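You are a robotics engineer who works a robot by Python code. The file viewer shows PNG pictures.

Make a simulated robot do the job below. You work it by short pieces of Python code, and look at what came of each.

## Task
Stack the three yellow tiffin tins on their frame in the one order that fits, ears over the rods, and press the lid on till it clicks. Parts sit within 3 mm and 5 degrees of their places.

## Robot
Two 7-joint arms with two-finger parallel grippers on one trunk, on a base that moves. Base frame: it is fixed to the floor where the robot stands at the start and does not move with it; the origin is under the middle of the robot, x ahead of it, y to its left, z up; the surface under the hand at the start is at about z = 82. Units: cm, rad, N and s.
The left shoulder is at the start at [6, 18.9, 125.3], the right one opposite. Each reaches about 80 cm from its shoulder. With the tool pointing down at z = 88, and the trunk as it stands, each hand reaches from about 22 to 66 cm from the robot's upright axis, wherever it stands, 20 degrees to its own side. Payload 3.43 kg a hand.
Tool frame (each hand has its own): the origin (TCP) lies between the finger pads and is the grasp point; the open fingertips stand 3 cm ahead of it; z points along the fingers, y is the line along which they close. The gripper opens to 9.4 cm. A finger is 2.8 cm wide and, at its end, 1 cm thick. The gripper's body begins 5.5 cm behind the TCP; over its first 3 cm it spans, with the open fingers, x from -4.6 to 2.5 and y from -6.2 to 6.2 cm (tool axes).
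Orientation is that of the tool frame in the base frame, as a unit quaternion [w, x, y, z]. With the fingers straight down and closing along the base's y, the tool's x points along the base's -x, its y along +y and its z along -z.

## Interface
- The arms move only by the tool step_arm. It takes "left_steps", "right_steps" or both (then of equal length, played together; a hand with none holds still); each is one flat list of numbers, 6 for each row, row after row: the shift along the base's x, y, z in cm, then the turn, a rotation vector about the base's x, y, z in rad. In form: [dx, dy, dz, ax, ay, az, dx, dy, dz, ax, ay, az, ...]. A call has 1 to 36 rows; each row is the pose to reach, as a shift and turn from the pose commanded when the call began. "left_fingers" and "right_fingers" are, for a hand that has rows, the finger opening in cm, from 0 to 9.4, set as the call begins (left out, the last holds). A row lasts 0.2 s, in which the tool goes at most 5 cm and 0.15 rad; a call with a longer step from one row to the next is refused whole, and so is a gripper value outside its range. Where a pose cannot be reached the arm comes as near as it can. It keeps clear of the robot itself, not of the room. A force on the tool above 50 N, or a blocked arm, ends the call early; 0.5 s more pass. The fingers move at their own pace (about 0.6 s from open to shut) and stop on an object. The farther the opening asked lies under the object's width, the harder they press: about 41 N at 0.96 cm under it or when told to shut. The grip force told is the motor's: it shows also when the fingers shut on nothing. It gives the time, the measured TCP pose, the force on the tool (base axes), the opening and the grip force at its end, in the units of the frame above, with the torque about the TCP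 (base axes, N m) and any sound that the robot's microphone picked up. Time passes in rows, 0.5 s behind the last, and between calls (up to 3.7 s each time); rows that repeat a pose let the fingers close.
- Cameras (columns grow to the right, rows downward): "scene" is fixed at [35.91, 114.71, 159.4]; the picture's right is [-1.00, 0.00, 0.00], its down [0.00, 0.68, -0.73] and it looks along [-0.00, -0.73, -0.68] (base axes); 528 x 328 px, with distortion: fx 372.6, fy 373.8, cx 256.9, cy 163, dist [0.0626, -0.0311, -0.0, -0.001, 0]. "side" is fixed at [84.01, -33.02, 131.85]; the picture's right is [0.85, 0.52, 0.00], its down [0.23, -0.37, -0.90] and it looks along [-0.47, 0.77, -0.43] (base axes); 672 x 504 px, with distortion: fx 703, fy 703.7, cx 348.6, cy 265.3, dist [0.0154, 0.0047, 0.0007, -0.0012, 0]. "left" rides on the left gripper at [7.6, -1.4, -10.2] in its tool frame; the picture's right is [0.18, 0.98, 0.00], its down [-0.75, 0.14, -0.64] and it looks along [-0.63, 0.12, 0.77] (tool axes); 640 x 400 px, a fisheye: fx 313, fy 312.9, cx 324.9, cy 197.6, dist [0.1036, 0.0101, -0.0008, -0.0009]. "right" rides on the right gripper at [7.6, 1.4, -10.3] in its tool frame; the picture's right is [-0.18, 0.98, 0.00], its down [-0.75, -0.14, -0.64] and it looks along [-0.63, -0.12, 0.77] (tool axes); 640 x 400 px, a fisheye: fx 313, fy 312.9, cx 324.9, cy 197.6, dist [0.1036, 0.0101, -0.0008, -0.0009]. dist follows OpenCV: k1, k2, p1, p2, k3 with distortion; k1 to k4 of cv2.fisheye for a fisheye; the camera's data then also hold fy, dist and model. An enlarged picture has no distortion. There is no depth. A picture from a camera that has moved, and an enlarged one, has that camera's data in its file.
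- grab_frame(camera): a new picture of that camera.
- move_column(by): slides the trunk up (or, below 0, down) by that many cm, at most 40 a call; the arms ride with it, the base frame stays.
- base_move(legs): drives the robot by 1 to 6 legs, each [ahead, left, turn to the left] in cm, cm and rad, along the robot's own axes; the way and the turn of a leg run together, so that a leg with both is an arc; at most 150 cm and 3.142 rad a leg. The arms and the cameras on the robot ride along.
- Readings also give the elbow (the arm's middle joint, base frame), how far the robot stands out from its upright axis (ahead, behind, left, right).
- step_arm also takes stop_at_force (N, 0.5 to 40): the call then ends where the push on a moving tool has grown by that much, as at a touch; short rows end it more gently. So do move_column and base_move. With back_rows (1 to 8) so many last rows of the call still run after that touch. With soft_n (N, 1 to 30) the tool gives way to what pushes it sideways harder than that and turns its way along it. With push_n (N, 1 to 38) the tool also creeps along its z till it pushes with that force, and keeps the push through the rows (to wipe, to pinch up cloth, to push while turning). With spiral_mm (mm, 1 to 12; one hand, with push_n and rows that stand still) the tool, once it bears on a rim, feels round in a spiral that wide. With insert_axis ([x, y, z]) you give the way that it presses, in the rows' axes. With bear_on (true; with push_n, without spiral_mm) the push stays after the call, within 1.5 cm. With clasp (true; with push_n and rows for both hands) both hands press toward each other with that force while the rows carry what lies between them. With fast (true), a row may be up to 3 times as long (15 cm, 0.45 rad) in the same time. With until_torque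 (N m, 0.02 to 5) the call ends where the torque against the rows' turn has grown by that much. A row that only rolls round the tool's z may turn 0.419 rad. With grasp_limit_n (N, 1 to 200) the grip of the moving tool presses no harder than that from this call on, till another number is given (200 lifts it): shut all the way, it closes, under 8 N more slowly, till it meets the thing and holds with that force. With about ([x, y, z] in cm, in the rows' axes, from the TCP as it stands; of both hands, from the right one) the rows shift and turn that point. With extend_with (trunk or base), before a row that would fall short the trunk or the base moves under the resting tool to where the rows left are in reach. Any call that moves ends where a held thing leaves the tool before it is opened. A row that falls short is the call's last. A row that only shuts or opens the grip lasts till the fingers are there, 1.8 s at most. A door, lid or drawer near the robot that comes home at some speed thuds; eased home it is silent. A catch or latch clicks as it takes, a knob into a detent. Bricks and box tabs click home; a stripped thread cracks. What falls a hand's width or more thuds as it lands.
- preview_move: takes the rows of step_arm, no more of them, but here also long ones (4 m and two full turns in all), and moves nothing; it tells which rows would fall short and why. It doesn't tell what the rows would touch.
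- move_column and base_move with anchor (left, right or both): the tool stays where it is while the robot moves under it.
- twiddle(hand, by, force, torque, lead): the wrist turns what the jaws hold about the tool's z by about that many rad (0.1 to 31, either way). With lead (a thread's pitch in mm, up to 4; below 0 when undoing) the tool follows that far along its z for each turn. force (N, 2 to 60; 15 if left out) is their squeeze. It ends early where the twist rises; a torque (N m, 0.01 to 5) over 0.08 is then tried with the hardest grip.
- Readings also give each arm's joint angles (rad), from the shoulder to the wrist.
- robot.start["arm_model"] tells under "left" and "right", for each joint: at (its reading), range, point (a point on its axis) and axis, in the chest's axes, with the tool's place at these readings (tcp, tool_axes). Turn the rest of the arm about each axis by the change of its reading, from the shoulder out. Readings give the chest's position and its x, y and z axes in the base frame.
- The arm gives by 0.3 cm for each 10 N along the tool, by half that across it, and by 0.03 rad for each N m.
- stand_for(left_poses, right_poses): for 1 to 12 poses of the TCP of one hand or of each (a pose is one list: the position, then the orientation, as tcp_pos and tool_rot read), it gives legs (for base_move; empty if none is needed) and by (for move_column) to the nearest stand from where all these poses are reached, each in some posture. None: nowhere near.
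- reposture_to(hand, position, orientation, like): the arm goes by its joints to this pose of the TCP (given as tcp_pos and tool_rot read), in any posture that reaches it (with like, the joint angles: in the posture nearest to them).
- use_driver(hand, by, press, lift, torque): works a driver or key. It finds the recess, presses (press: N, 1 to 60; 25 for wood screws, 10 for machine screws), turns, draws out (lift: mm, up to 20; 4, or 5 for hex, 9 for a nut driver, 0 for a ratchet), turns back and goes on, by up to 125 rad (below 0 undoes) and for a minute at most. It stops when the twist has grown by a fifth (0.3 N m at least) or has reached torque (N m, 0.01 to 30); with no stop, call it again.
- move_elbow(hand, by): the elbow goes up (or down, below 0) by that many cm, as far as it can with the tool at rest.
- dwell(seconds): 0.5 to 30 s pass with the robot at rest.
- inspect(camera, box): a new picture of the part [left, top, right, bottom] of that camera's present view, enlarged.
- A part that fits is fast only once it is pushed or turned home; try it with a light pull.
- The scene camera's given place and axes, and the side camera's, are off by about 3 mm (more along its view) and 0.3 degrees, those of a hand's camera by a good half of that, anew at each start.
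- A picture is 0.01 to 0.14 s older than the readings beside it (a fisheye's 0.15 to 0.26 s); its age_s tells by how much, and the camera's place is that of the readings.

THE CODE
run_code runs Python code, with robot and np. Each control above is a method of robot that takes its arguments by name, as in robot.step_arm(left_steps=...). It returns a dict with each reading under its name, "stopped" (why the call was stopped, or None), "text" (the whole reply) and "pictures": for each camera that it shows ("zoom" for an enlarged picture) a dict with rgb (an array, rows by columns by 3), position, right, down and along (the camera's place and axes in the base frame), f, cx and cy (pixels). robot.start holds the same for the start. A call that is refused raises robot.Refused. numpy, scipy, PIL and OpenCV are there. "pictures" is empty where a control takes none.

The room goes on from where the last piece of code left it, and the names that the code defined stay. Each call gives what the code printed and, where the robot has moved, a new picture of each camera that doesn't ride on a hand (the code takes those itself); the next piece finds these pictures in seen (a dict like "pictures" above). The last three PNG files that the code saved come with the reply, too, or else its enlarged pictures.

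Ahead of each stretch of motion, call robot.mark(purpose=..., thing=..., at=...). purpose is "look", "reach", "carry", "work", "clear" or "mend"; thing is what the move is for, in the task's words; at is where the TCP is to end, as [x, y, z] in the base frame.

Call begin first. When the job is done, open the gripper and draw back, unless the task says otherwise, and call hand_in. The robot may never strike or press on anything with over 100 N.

Request:
begin()

```text
The code runs in /workdir/runs/start0.
time_s: 0.0
left_tcp_pos: [17.42, 52.89, 112.38]
left_tool_rot: [-0.001, 0.0, 1.0, -0.001]
left_contact_force: [1.1, 0.2, 0.6]
left_moment: [-0.01, -0.04, 0.02]
left_finger_gap: 9.39
left_gripper_force: 0.0
left_joint angles: [1.25, 0.307, 0.248, 1.915, 0.0, 0.672, -1.25]
left_elbow: [11.28, 33.93, 152.05]
right_tcp_pos: [34.78, 3.09, 109.77]
right_tool_rot: [0.0, 0.0, 1.0, 0.0]
right_contact_force: [-0.8, 0.6, 0.8]
right_moment: [0.02, -0.03, -0.01]
right_finger_gap: 9.4
right_gripper_force: 0.0
right_joint angles: [-0.649, 0.438, 0.147, 1.976, 0.0, 0.581, 0.648]
right_elbow: [20.77, -7.68, 151.11]
trunk travel left (down, up): [-82.5, 16.5]
robot x, y, heading: [0.02, -0.06, 0.001]
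stands out: [40.4, 23.0, 59.1, 27.9]
chest position: [0.08, 0.2, 125.26]
chest axes: [[1.0, 0.0, -0.0007], [0.0, 1.0, -0.0016], [0.0007, 0.0016, 1.0]]
at 0 s; pictures: scene, side
```

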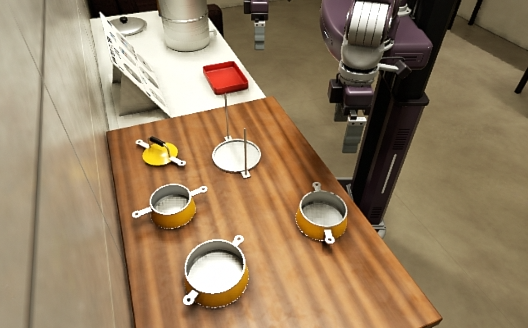

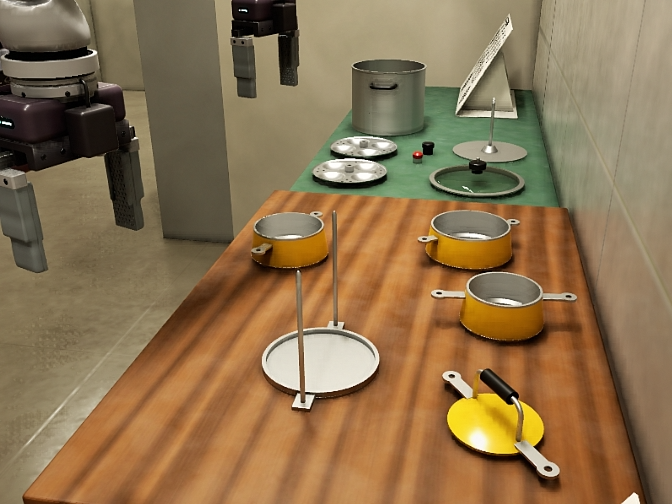

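```python
import numpy as np, cv2
from PIL import Image
print(robot.start.keys())
for k,v in robot.start['pictures'].items():
    print(k,{a:(b if a!='rgb' else b.shape) for a,b in v.items()})
print(robot.start['arm_model'])
def sv(p,name,scale=1):
    im=Image.fromarray(np.asarray(p['rgb']).astype(np.uint8))
    if scale!=1: im=im.resize((int(im.width*scale),int(im.height*scale)),Image.LANCZOS)
    im.save(name)
Z={}
Z['s1']=robot.inspect(camera='scene',box=[110,100,370,320])['pictures']['zoom']
Z['d1']=robot.inspect(camera='side',box=[230,180,610,490])['pictures']['zoom']
for k,v in Z.items():
    print(k,{a:(b if a!='rgb' else b.shape) for a,b in v.items()}); sv(v,k+'.png')
```

```text
dict_keys(['stopped', 'text', 'time_s', 'left_tcp_pos', 'left_tool_rot', 'left_contact_force', 'left_moment', 'left_finger_gap', 'left_gripper_force', 'left_joint angles', 'left_elbow', 'right_tcp_pos', 'right_tool_rot', 'right_contact_force', 'right_moment', 'right_finger_gap', 'right_gripper_force', 'right_joint angles', 'right_elbow', 'trunk travel left (down, up)', 'robot x, y, heading', 'stands out', 'chest position', 'chest axes', 'pictures', 'arm_model'])
scene {'position': array([ 35.91, 114.71, 159.4 ]), 'right': array([-1.    ,  0.0022,  0.    ]), 'down': array([ 0.0015,  0.6825, -0.7309]), 'along': array([-0.0016, -0.7309, -0.6825]), 'f': 372.6, 'cx': 256.9, 'cy': 163.0, 'fy': 373.8, 'dist': array([ 0.0626, -0.0311, -0.    , -0.001 ,  0.    ]), 'model': 'radial', 'age_s': 0.045, 'rgb': (328, 528, 3)}
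right {'position': array([ 27.39,   4.58, 119.99]), 'right': array([ 1.838e-01,  9.829e-01, -9.000e-04]), 'down': array([ 0.7538, -0.1403,  0.6419]), 'along': array([ 0.6309, -0.1186, -0.7667]), 'f': 313.0, 'cx': 324.9, 'cy': 197.6, 'fy': 312.9, 'dist': array([ 0.1036,  0.0101, -0.0008, -0.0009]), 'model': 'fisheye', 'age_s': 0.233, 'rgb': (400, 640, 3)}
left {'position': array([  9.68,  51.55, 122.59]), 'right': array([-0.1828,  0.9831,  0.    ]), 'down': array([0.7535, 0.1401, 0.6423]), 'along': array([ 0.6315,  0.1175, -0.7664]), 'f': 313.0, 'cx': 324.9, 'cy': 197.6, 'fy': 312.9, 'dist': array([ 0.1036,  0.0101, -0.0008, -0.0009]), 'model': 'fisheye', 'age_s': 0.204, 'rgb': (400, 640, 3)}
side {'position': array([ 84.01, -33.02, 131.85]), 'right': array([0.8521, 0.5234, 0.    ]), 'down': array([ 0.2272, -0.3698, -0.9009]), 'along': array([-0.4715,  0.7676, -0.434 ]), 'f': 703.0, 'cx': 348.6, 'cy': 265.3, 'fy': 703.7, 'dist': array([ 0.0154,  0.0047,  0.0007, -0.0012,  0.    ]), 'model': 'radial', 'age_s': 0.048, 'rgb': (504, 672, 3)}
{'left': {'at': [1.24931, 0.30648, 0.24871, 1.91445, -0.00035, 0.6716, -1.24913], 'range': [[-2.25147, 2.25147], [-0.31416, 2.70526], [-0.45379, 1.65806], [0.03491, 2.56563], [-2.86234, 2.86234], [-2.00713, 0.95993], [-3.00197, 3.00197]], 'point': [[5.92, 18.7, -9.93], [5.91, 18.68, 0.07], [7.42, 23.2, 15.22], [10.99, 33.92, 26.9], [13.55, 41.61, 22.3], [17.18, 52.5, 7.93], [17.18, 52.51, 0.93]], 'axis': [[-0.0007, -0.0016, 1.0], [-0.9488, 0.316, -0.0001], [-0.9488, 0.316, -0.0001], [-0.9488, 0.316, -0.0001], [-0.1973, -0.5919, 0.7815], [-0.9487, 0.3162, 0.0001], [-0.0006, -0.0021, 1.0]], 'slides': [False, False, False, False, False, False, False], 'tcp': [17.19, 52.54, -12.57], 'tool_axes': [[-1.0, 0.0001, -0.0006], [0.0001, 1.0, 0.0021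], [0.0006, 0.0021, -1.0]]}, 'right': {'at': [-0.64891, 0.4379, 0.14661, 1.97641, 0.00087, 0.58032, 0.64804], 'range': [[-2.25147, 2.25147], [-0.31416, 2.70526], [-0.45379, 1.65806], [0.03491, 2.56563], [-2.86234, 2.86234], [-2.00713, 0.95993], [-3.00197, 3.00197]], 'point': [[5.92, -19.07, -9.99], [5.91, -19.08, 0.01], [11.27, -15.04, 14.4], [20.54, -8.02, 25.75], [26.64, -3.39, 20.42], [34.69, 2.74, 5.06], [34.7, 2.75, -1.94]], 'axis': [[0.0007, 0.0016, -1.0], [-0.6043, 0.7967, 0.0009], [-0.6043, 0.7967, 0.0009], [-0.6043, 0.7967, 0.0009], [0.4377, 0.3329, -0.8353], [-0.6038, 0.7972, 0.0013], [0.0006, 0.0021, -1.0]], 'slides': [False, False, False, False, False, False, False], 'tcp': [34.7, 2.78, -15.44], 'tool_axes': [[-1.0, -0.0001, -0.0006], [-0.0001, 1.0, 0.0021], [0.0006, 0.0021, -1.0]]}}
s1 {'position': array([ 35.91, 114.71, 159.4 ]), 'right': array([-1.    ,  0.0022,  0.    ]), 'down': array([ 0.0015,  0.6825, -0.7309]), 'along': array([-0.0016, -0.7309, -0.6825]), 'f': 562.1, 'cx': 288.7, 'cy': 94.5, 'age_s': 0.045, 'rgb': (328, 528, 3)}
d1 {'position': array([ 84.01, -33.02, 131.85]), 'right': array([0.8521, 0.5234, 0.    ]), 'down': array([ 0.2272, -0.3698, -0.9009]), 'along': array([-0.4715,  0.7676, -0.434 ]), 'f': 1149.4, 'cx': 219.3, 'cy': 139.3, 'age_s': 0.048, 'rgb': (506, 672, 3)}
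at 0 s; pictures: s1.png, d1.png
```

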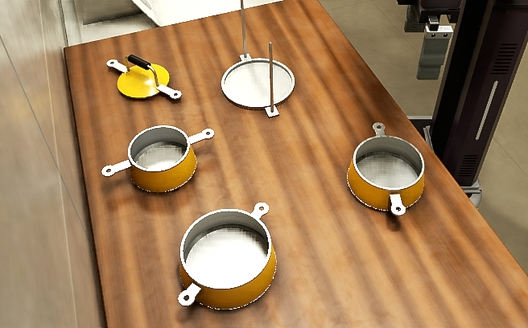

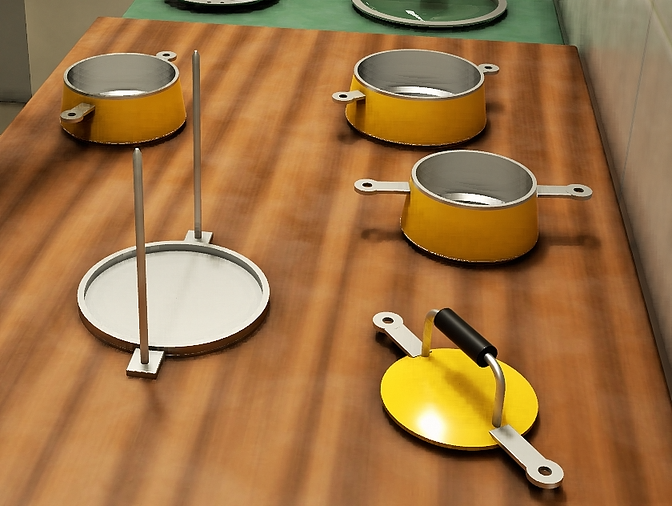

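```python
def zoom(cam,box,name=None,scale=1):
    p=robot.inspect(camera=cam,box=box)['pictures']['zoom']
    if name: Z[name]=p; sv(p,name+'.png',scale)
    return p
zoom('side',[230,200,410,420],'dF',2)
zoom('scene',[190,85,290,190],'sF',2)
H={}
for h in ('left','right'):
    H[h]=robot.start['pictures'][h]
Image.fromarray(np.vstack([H['left']['rgb'],H['right']['rgb']]).astype(np.uint8)).resize((1280,1600),Image.LANCZOS).save('h.png')
```

```text
at 0 s; pictures: dF.png, sF.png, h.png
```

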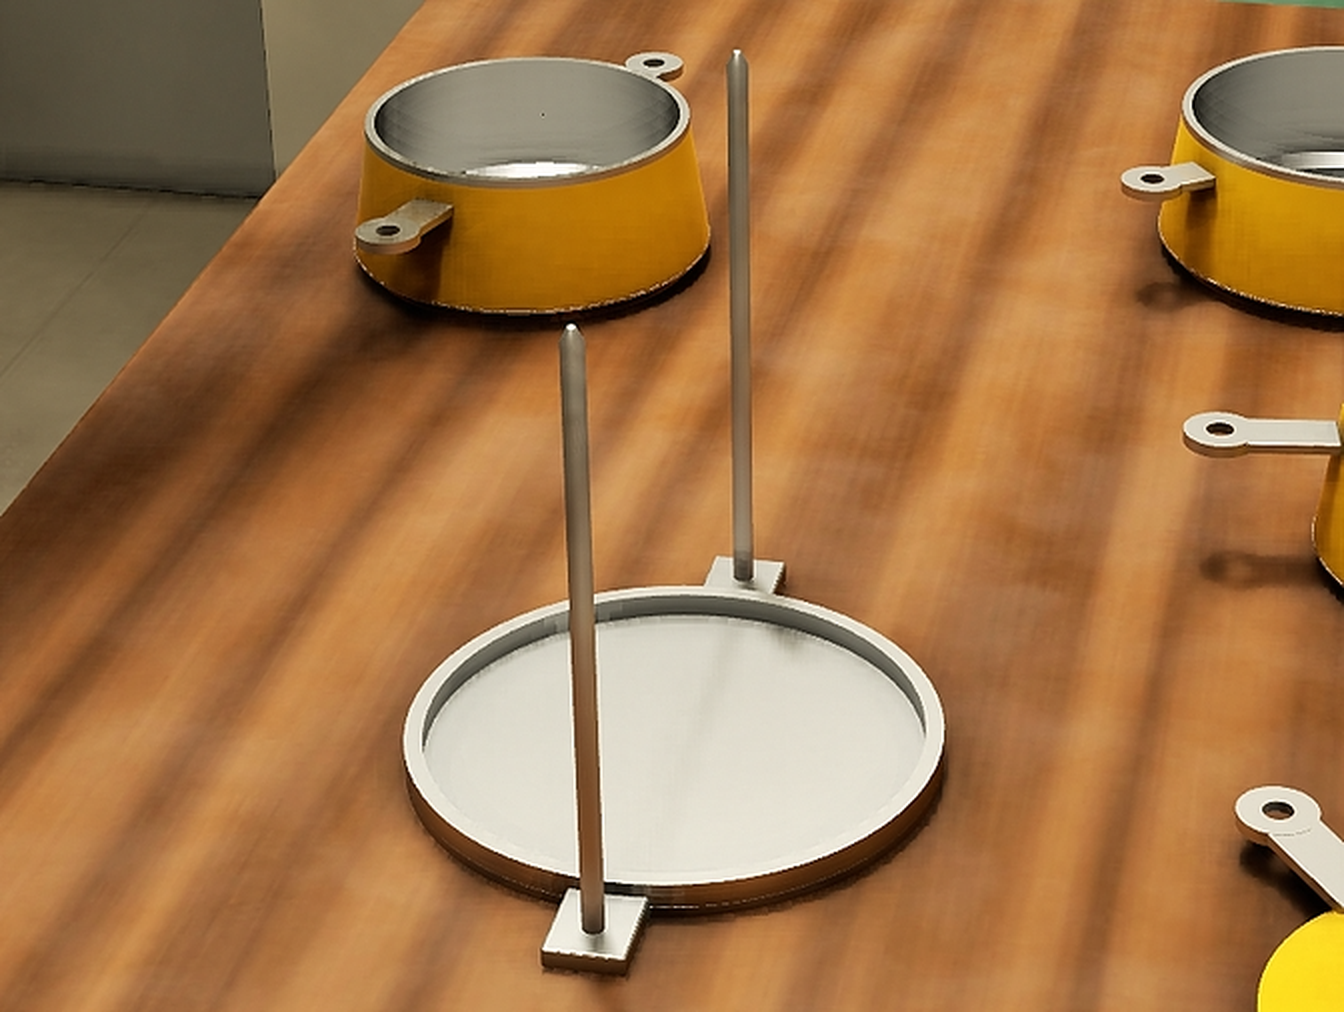

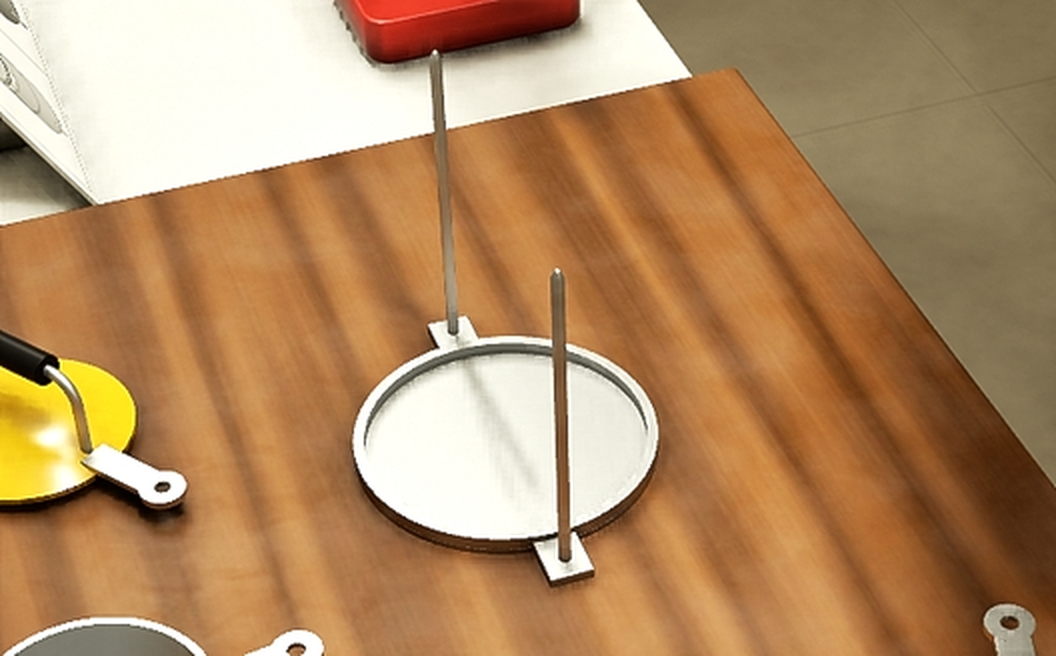

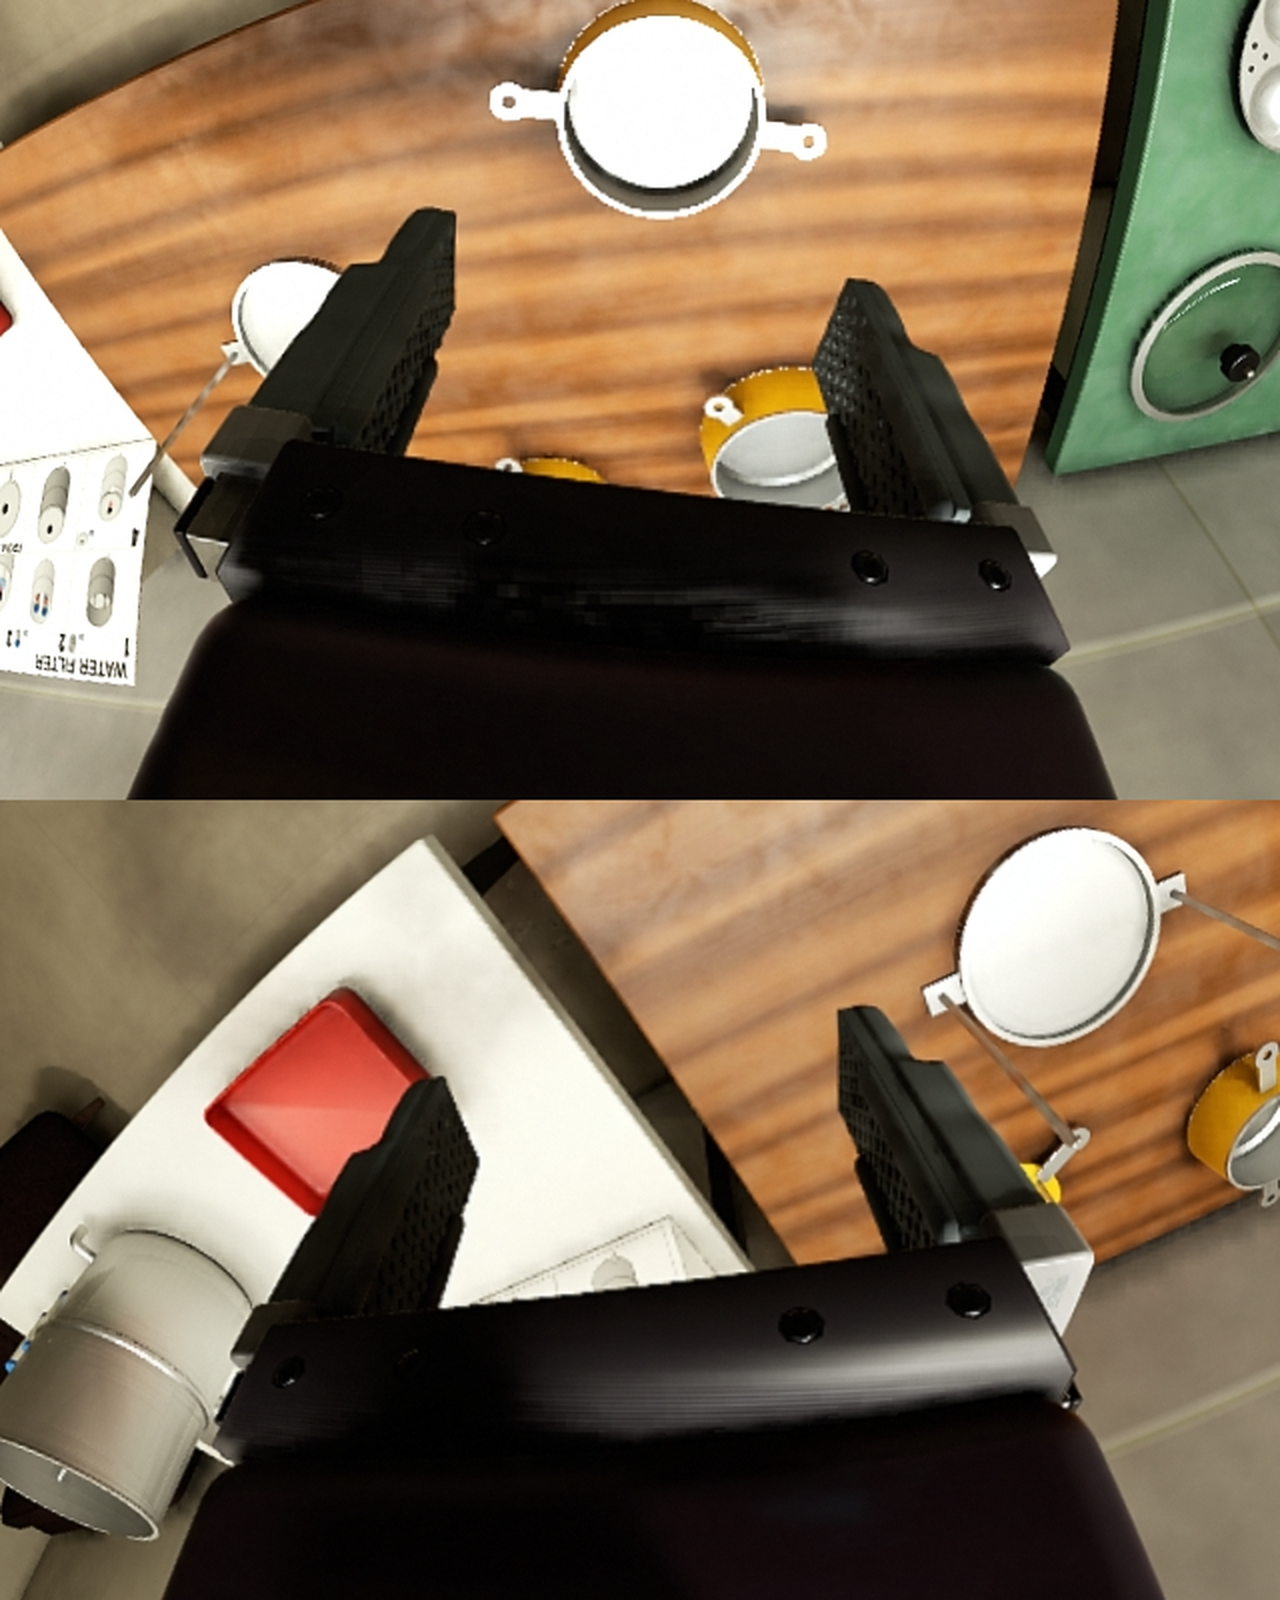

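```python
zoom('side',[232,195,344,279],'dM',2)
zoom('side',[412,195,532,285],'dL',2)
zoom('side',[425,250,585,370],'dS',2)
```

```text
at 0 s; pictures: dM.png, dL.png, dS.png
```

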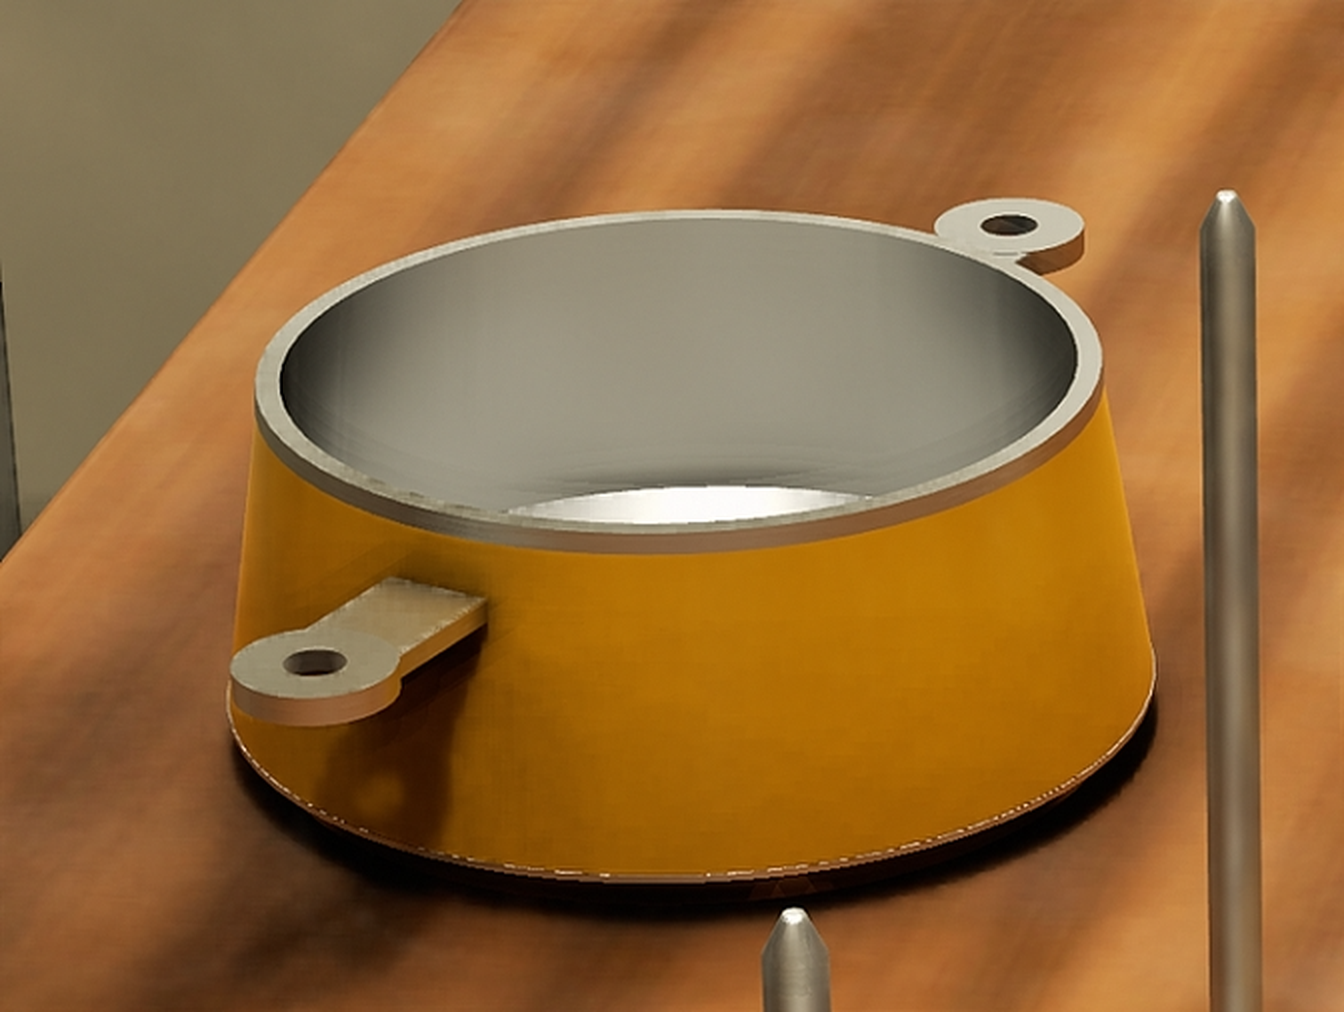

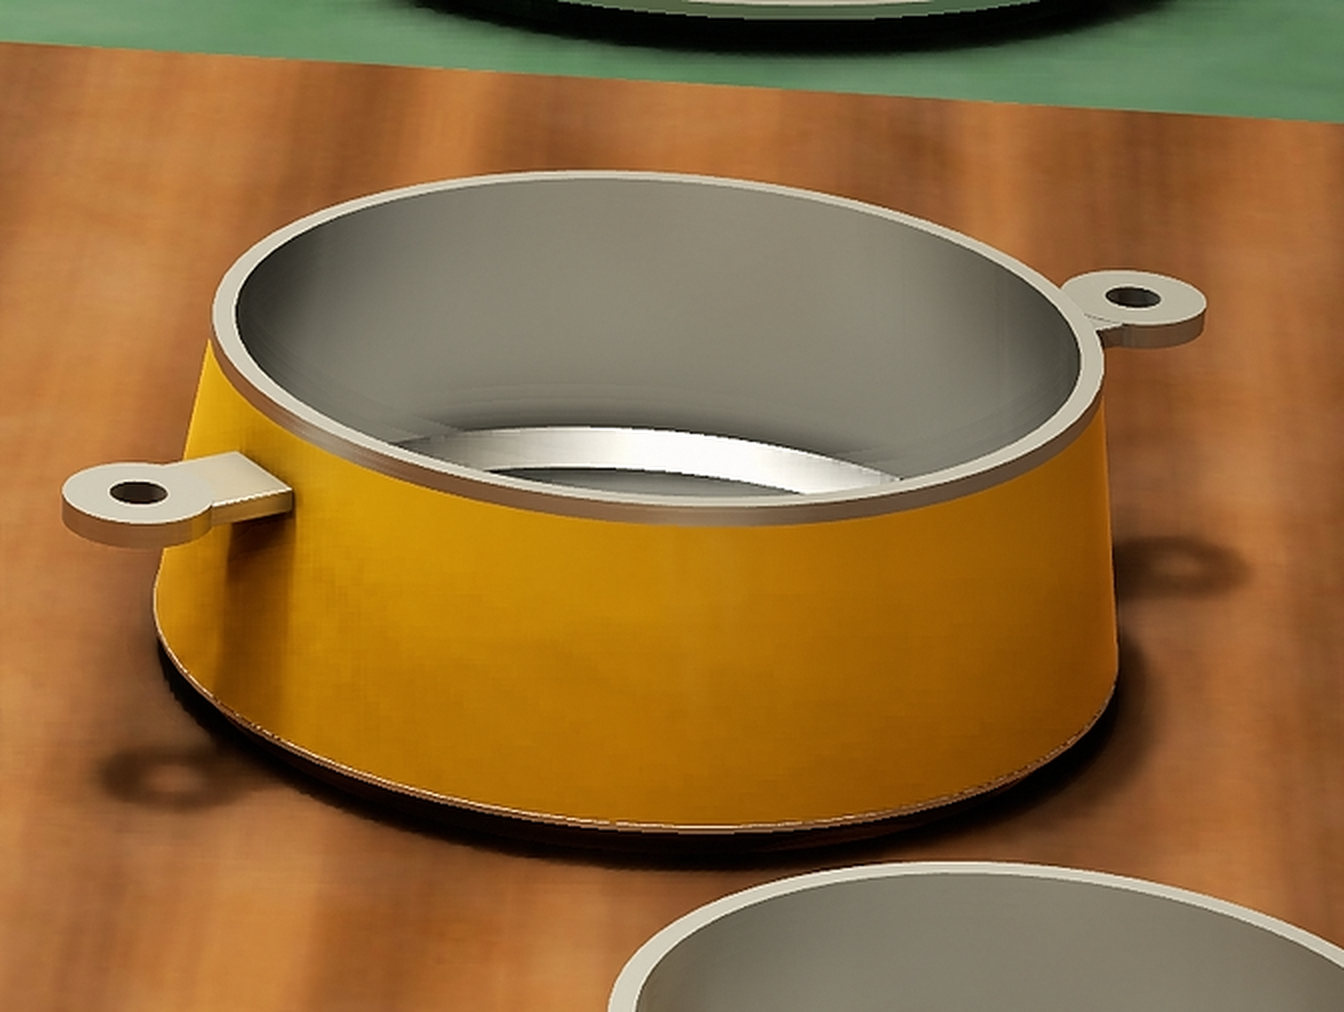

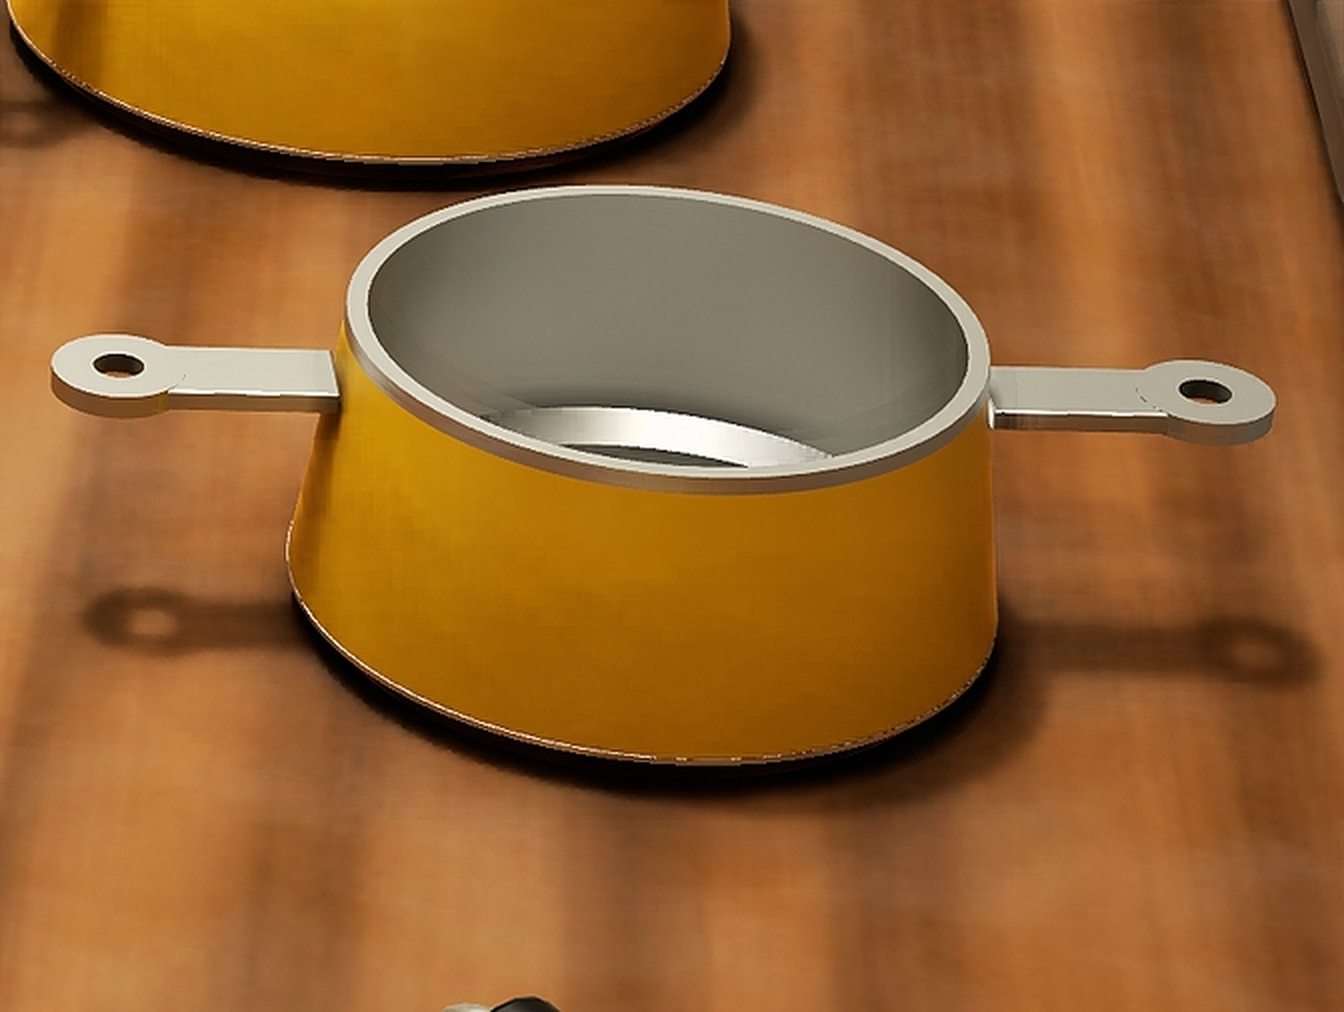

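```python
zoom('scene',[270,178,380,248],'sM',2)
zoom('scene',[160,232,280,312],'sL',2)
zoom('scene',[122,175,218,235],'sS',2)
```

```text
at 0 s; pictures: sM.png, sL.png, sS.png
```

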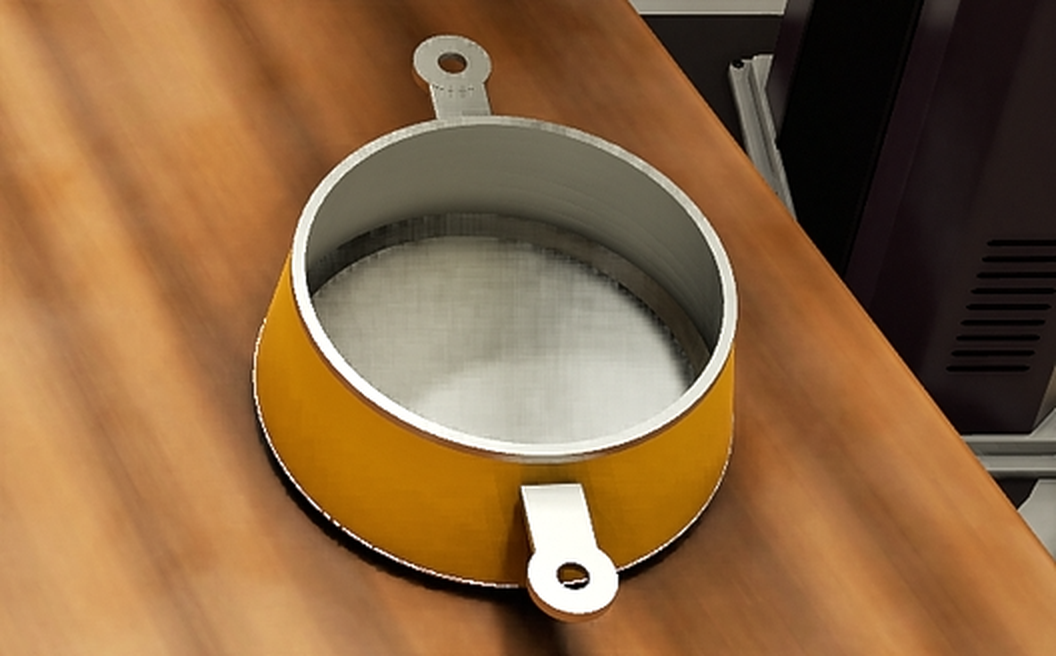

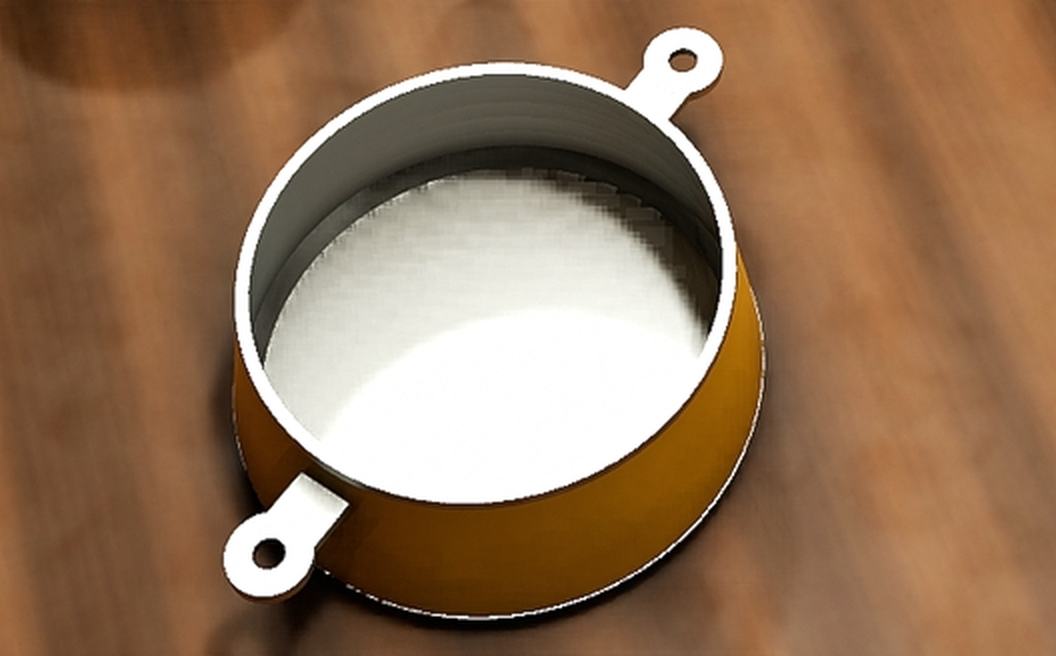

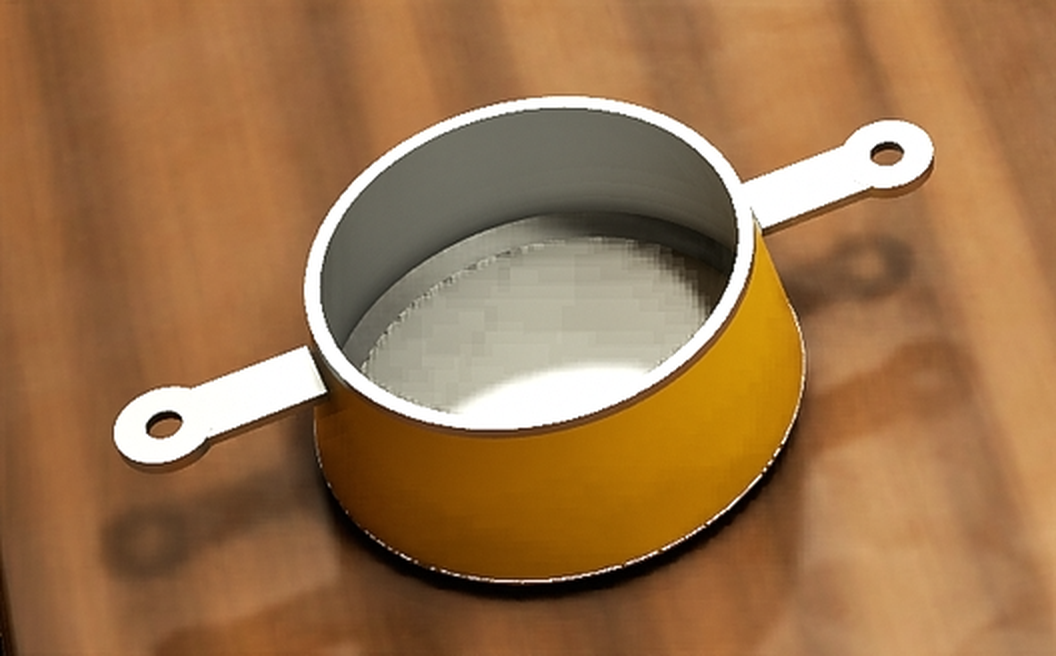

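```python
zoom('scene',[118,125,206,180],'sD',2)
zoom('side',[425,360,585,485],'dD',2)
```

```text
at 0 s; pictures: sD.png, dD.png
```

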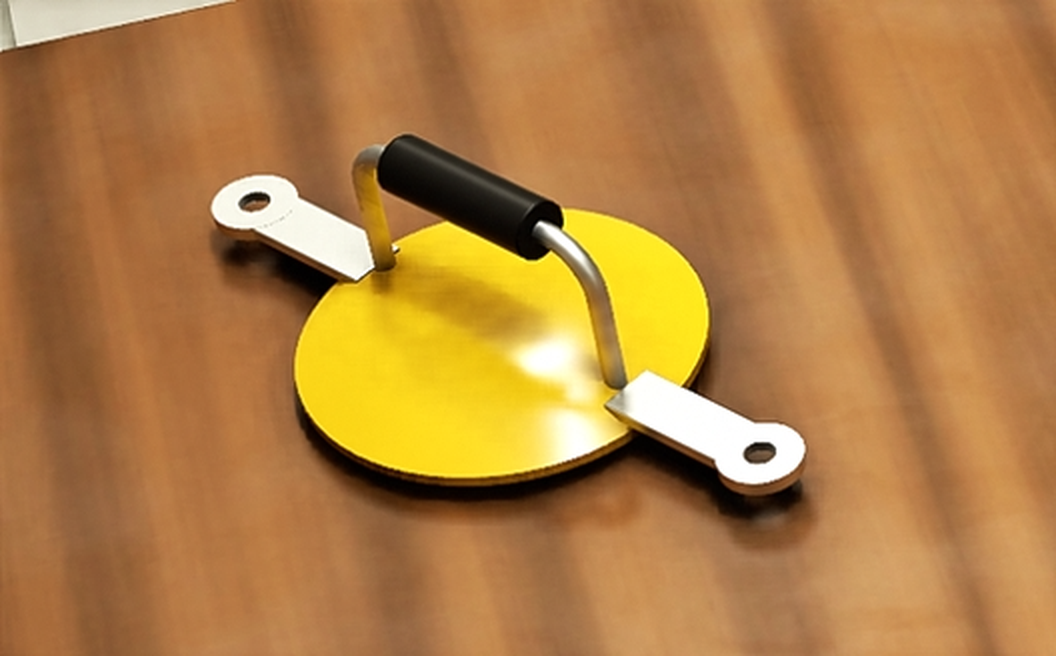

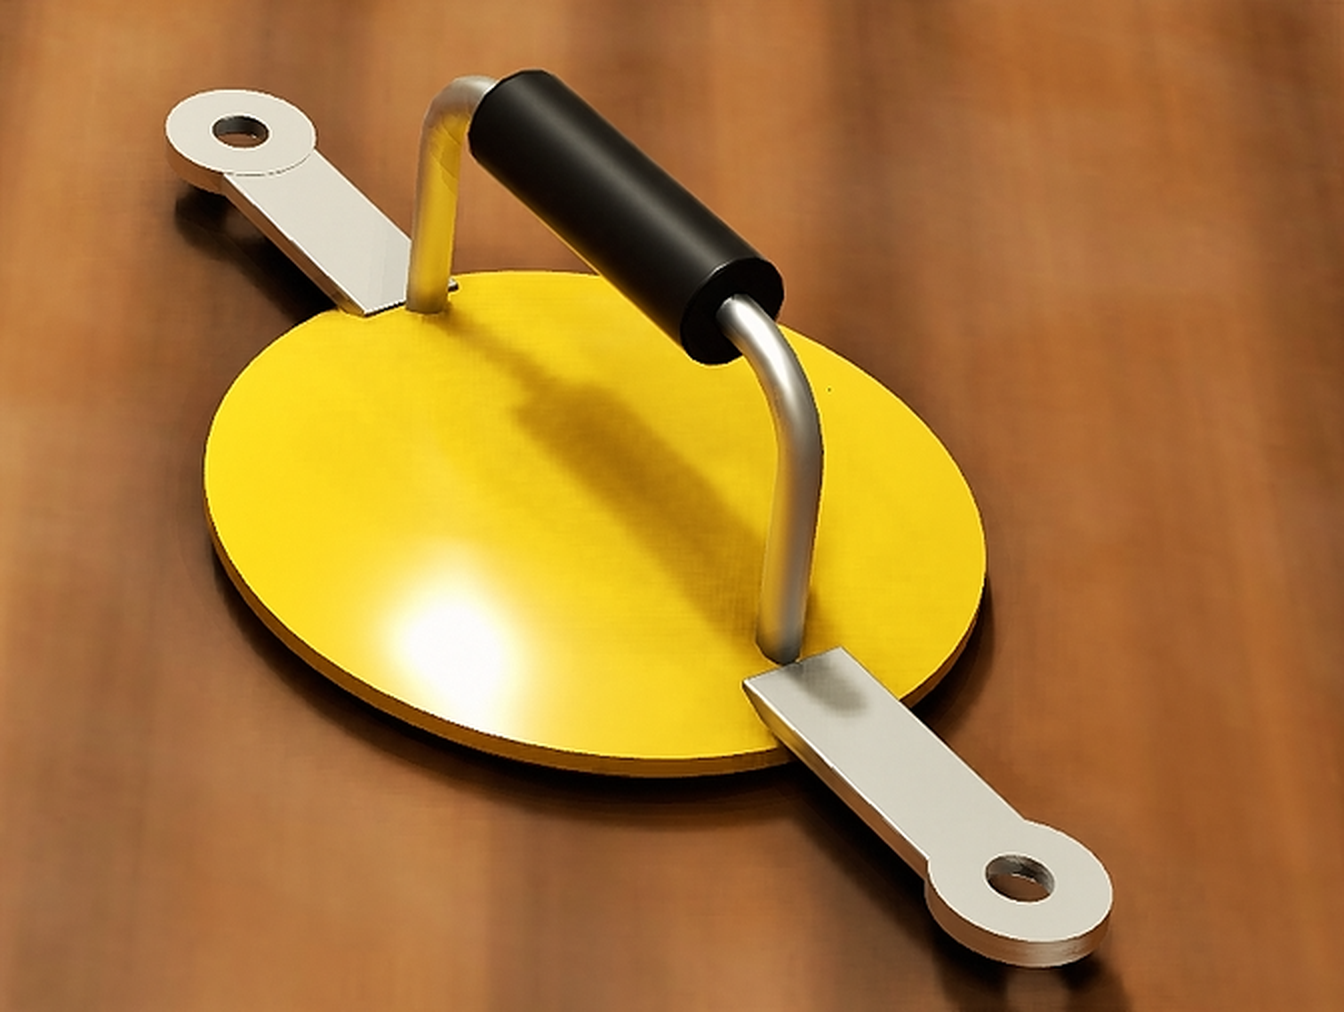

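```python
from scipy.optimize import least_squares
from scipy.spatial.transform import Rotation as Rot
np.set_printoptions(precision=3,suppress=True,linewidth=150)
def ray(p,u,v,s=1):
    u=(u+0.5)/s-0.5; v=(v+0.5)/s-0.5
    x=(u-p['cx'])/p['f']; y=(v-p['cy'])/p.get('fy',p['f'])
    if 'dist' in p:
        K=np.eye(3)
        if p['model']=='fisheye': x,y=cv2.fisheye.undistortPoints(np.array([[[x,y]]],float),K,np.array(p['dist'],float))[0,0]
        else: x,y=cv2.undistortPoints(np.array([[[x,y]]],float),K,np.array(p['dist'],float))[0,0]
    d=x*np.array(p['right'])+y*np.array(p['down'])+np.array(p['along'])
    return np.array(p['position'],float),d/np.linalg.norm(d)
def proj(p,X,s=1):
    X=np.atleast_2d(X)-np.array(p['position'])
    c=np.stack([X@p['right'],X@p['down'],X@p['along']],1)
    x=c[:,0]/c[:,2]; y=c[:,1]/c[:,2]
    if 'dist' in p:
        k=p['dist']; r=np.hypot(x,y)
        if p['model']=='fisheye':
            t=np.arctan2(np.hypot(c[:,0],c[:,1]),c[:,2]); td=t*(1+k[0]*t**2+k[1]*t**4+k[2]*t**6+k[3]*t**8)
            rr=np.hypot(c[:,0],c[:,1])+1e-12; x=c[:,0]/rr*td; y=c[:,1]/rr*td
        else:
            g=1+k[0]*r**2+k[1]*r**4+k[4]*r**6
            x,y=x*g+2*k[2]*x*y+k[3]*(r*r+2*x*x), y*g+k[2]*(r*r+2*y*y)+2*k[3]*x*y
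    u=x*p['f']+p['cx']; v=y*p.get('fy',p['f'])+p['cy']
    return np.stack([(u+0.5)*s-0.5,(v+0.5)*s-0.5],1)
def tri(rays):
    A=np.zeros((3,3));b=np.zeros(3)
    for o,d in rays:
        M=np.eye(3)-np.outer(d,d);A+=M;b+=M@o
    X=np.linalg.solve(A,b)
    return X,[np.linalg.norm(np.cross(X-o,d)) for o,d in rays]
def onz(r,z):
    o,d=r; return o+d*(z-o[2])/d[2]
F={'At':[('dF',571,325),('sF',435,51)],'Ab':[('dF',593,930),('sF',452,332)],
'Bt':[('dF',737,50),('sF',557,269)],'Bb':[('dF',743,577),('sF',565,558)],
'M1':[('dM',315,661),('sM',452,62)],'M2':[('dM',1009,224),('sM',573,573)],
'L1':[('dL',139,491),('sL',683,60)],'L2':[('dL',1134,296),('sL',269,552)],
'S1':[('dS',119,363),('sS',887,153)],'S2':[('dS',1205,390),('sS',164,423)],
'D1':[('dD',1020,878),('sD',254,201)],'D2':[('dD',240,130),('sD',760,452)]}
P={}
for k,o in F.items():
    X,e=tri([ray(Z[n],u,v,2) for n,u,v in o]); P[k]=X; print(k,X,np.round(e,3))
for a,b in [('At','Bt'),('Ab','Bb'),('M1','M2'),('L1','L2'),('S1','S2'),('D1','D2')]:
    d=P[b]-P[a]; print(a,(P[a]+P[b])/2,np.linalg.norm(d),np.degrees(np.arctan2(d[1],d[0])))
```

```text
At [45.    20.444 99.436] [0.036 0.036]
Ab [45.045 20.51  82.564] [0.09 0.09]
Bt [38.908 36.984 99.373] [0.057 0.057]
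Bb [38.894 37.09  82.519] [0.073 0.073]
M1 [19.571 44.918 86.266] [0.012 0.012]
M2 [18.62  62.534 86.241] [0.036 0.036]
L1 [39.928 62.465 86.276] [0.141 0.141]
L2 [49.681 77.217 86.301] [0.202 0.202]
S1 [49.97  46.498 86.37 ] [0.148 0.148]
S2 [65.478 54.926 86.41 ] [0.23 0.23]
D1 [72.709 23.495 83.484] [0.2 0.2]
D2 [57.983 33.173 83.422] [0.151 0.151]
At [41.954 28.714 99.404] 17.6271645615883 110.21976776699503
Ab [41.97  28.8   82.541] 17.684989398833032 110.35323529361814
M1 [19.096 53.726 86.254] 17.64219656838058 93.08832056391628
L1 [44.805 69.841 86.289] 17.68523673389769 56.52926303523123
S1 [57.724 50.712 86.39 ] 17.649944246990607 28.523070717027593
D1 [65.346 28.334 83.453] 17.62203271701368 146.68527358956456
at 0 s; pictures: none, as the robot has not moved
```

```python
zoom('left',[230,0,430,125],'lM',2)
zoom('right',[440,0,640,200],'rF',2)
zoom('left',[40,120,200,260],'lF',2)
sc=robot.start['pictures']['scene']; sd=robot.start['pictures']['side']
for uv in [(275,97),(441,321),(107,131)]: print(onz(ray(sc,*uv),82))
for uv in [(276,190),(567,208),(23,500)]: print(onz(ray(sd,*uv),82))
```

```text
[28.868 -4.257 82.   ]
[-2.264 79.619 82.   ]
[85.34  16.227 82.   ]
[-2.178 78.18  82.   ]
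[52.856 99.715 82.   ]
[30.367 -5.469 82.   ]
at 0 s; pictures: lM.png, rF.png, lF.png
```

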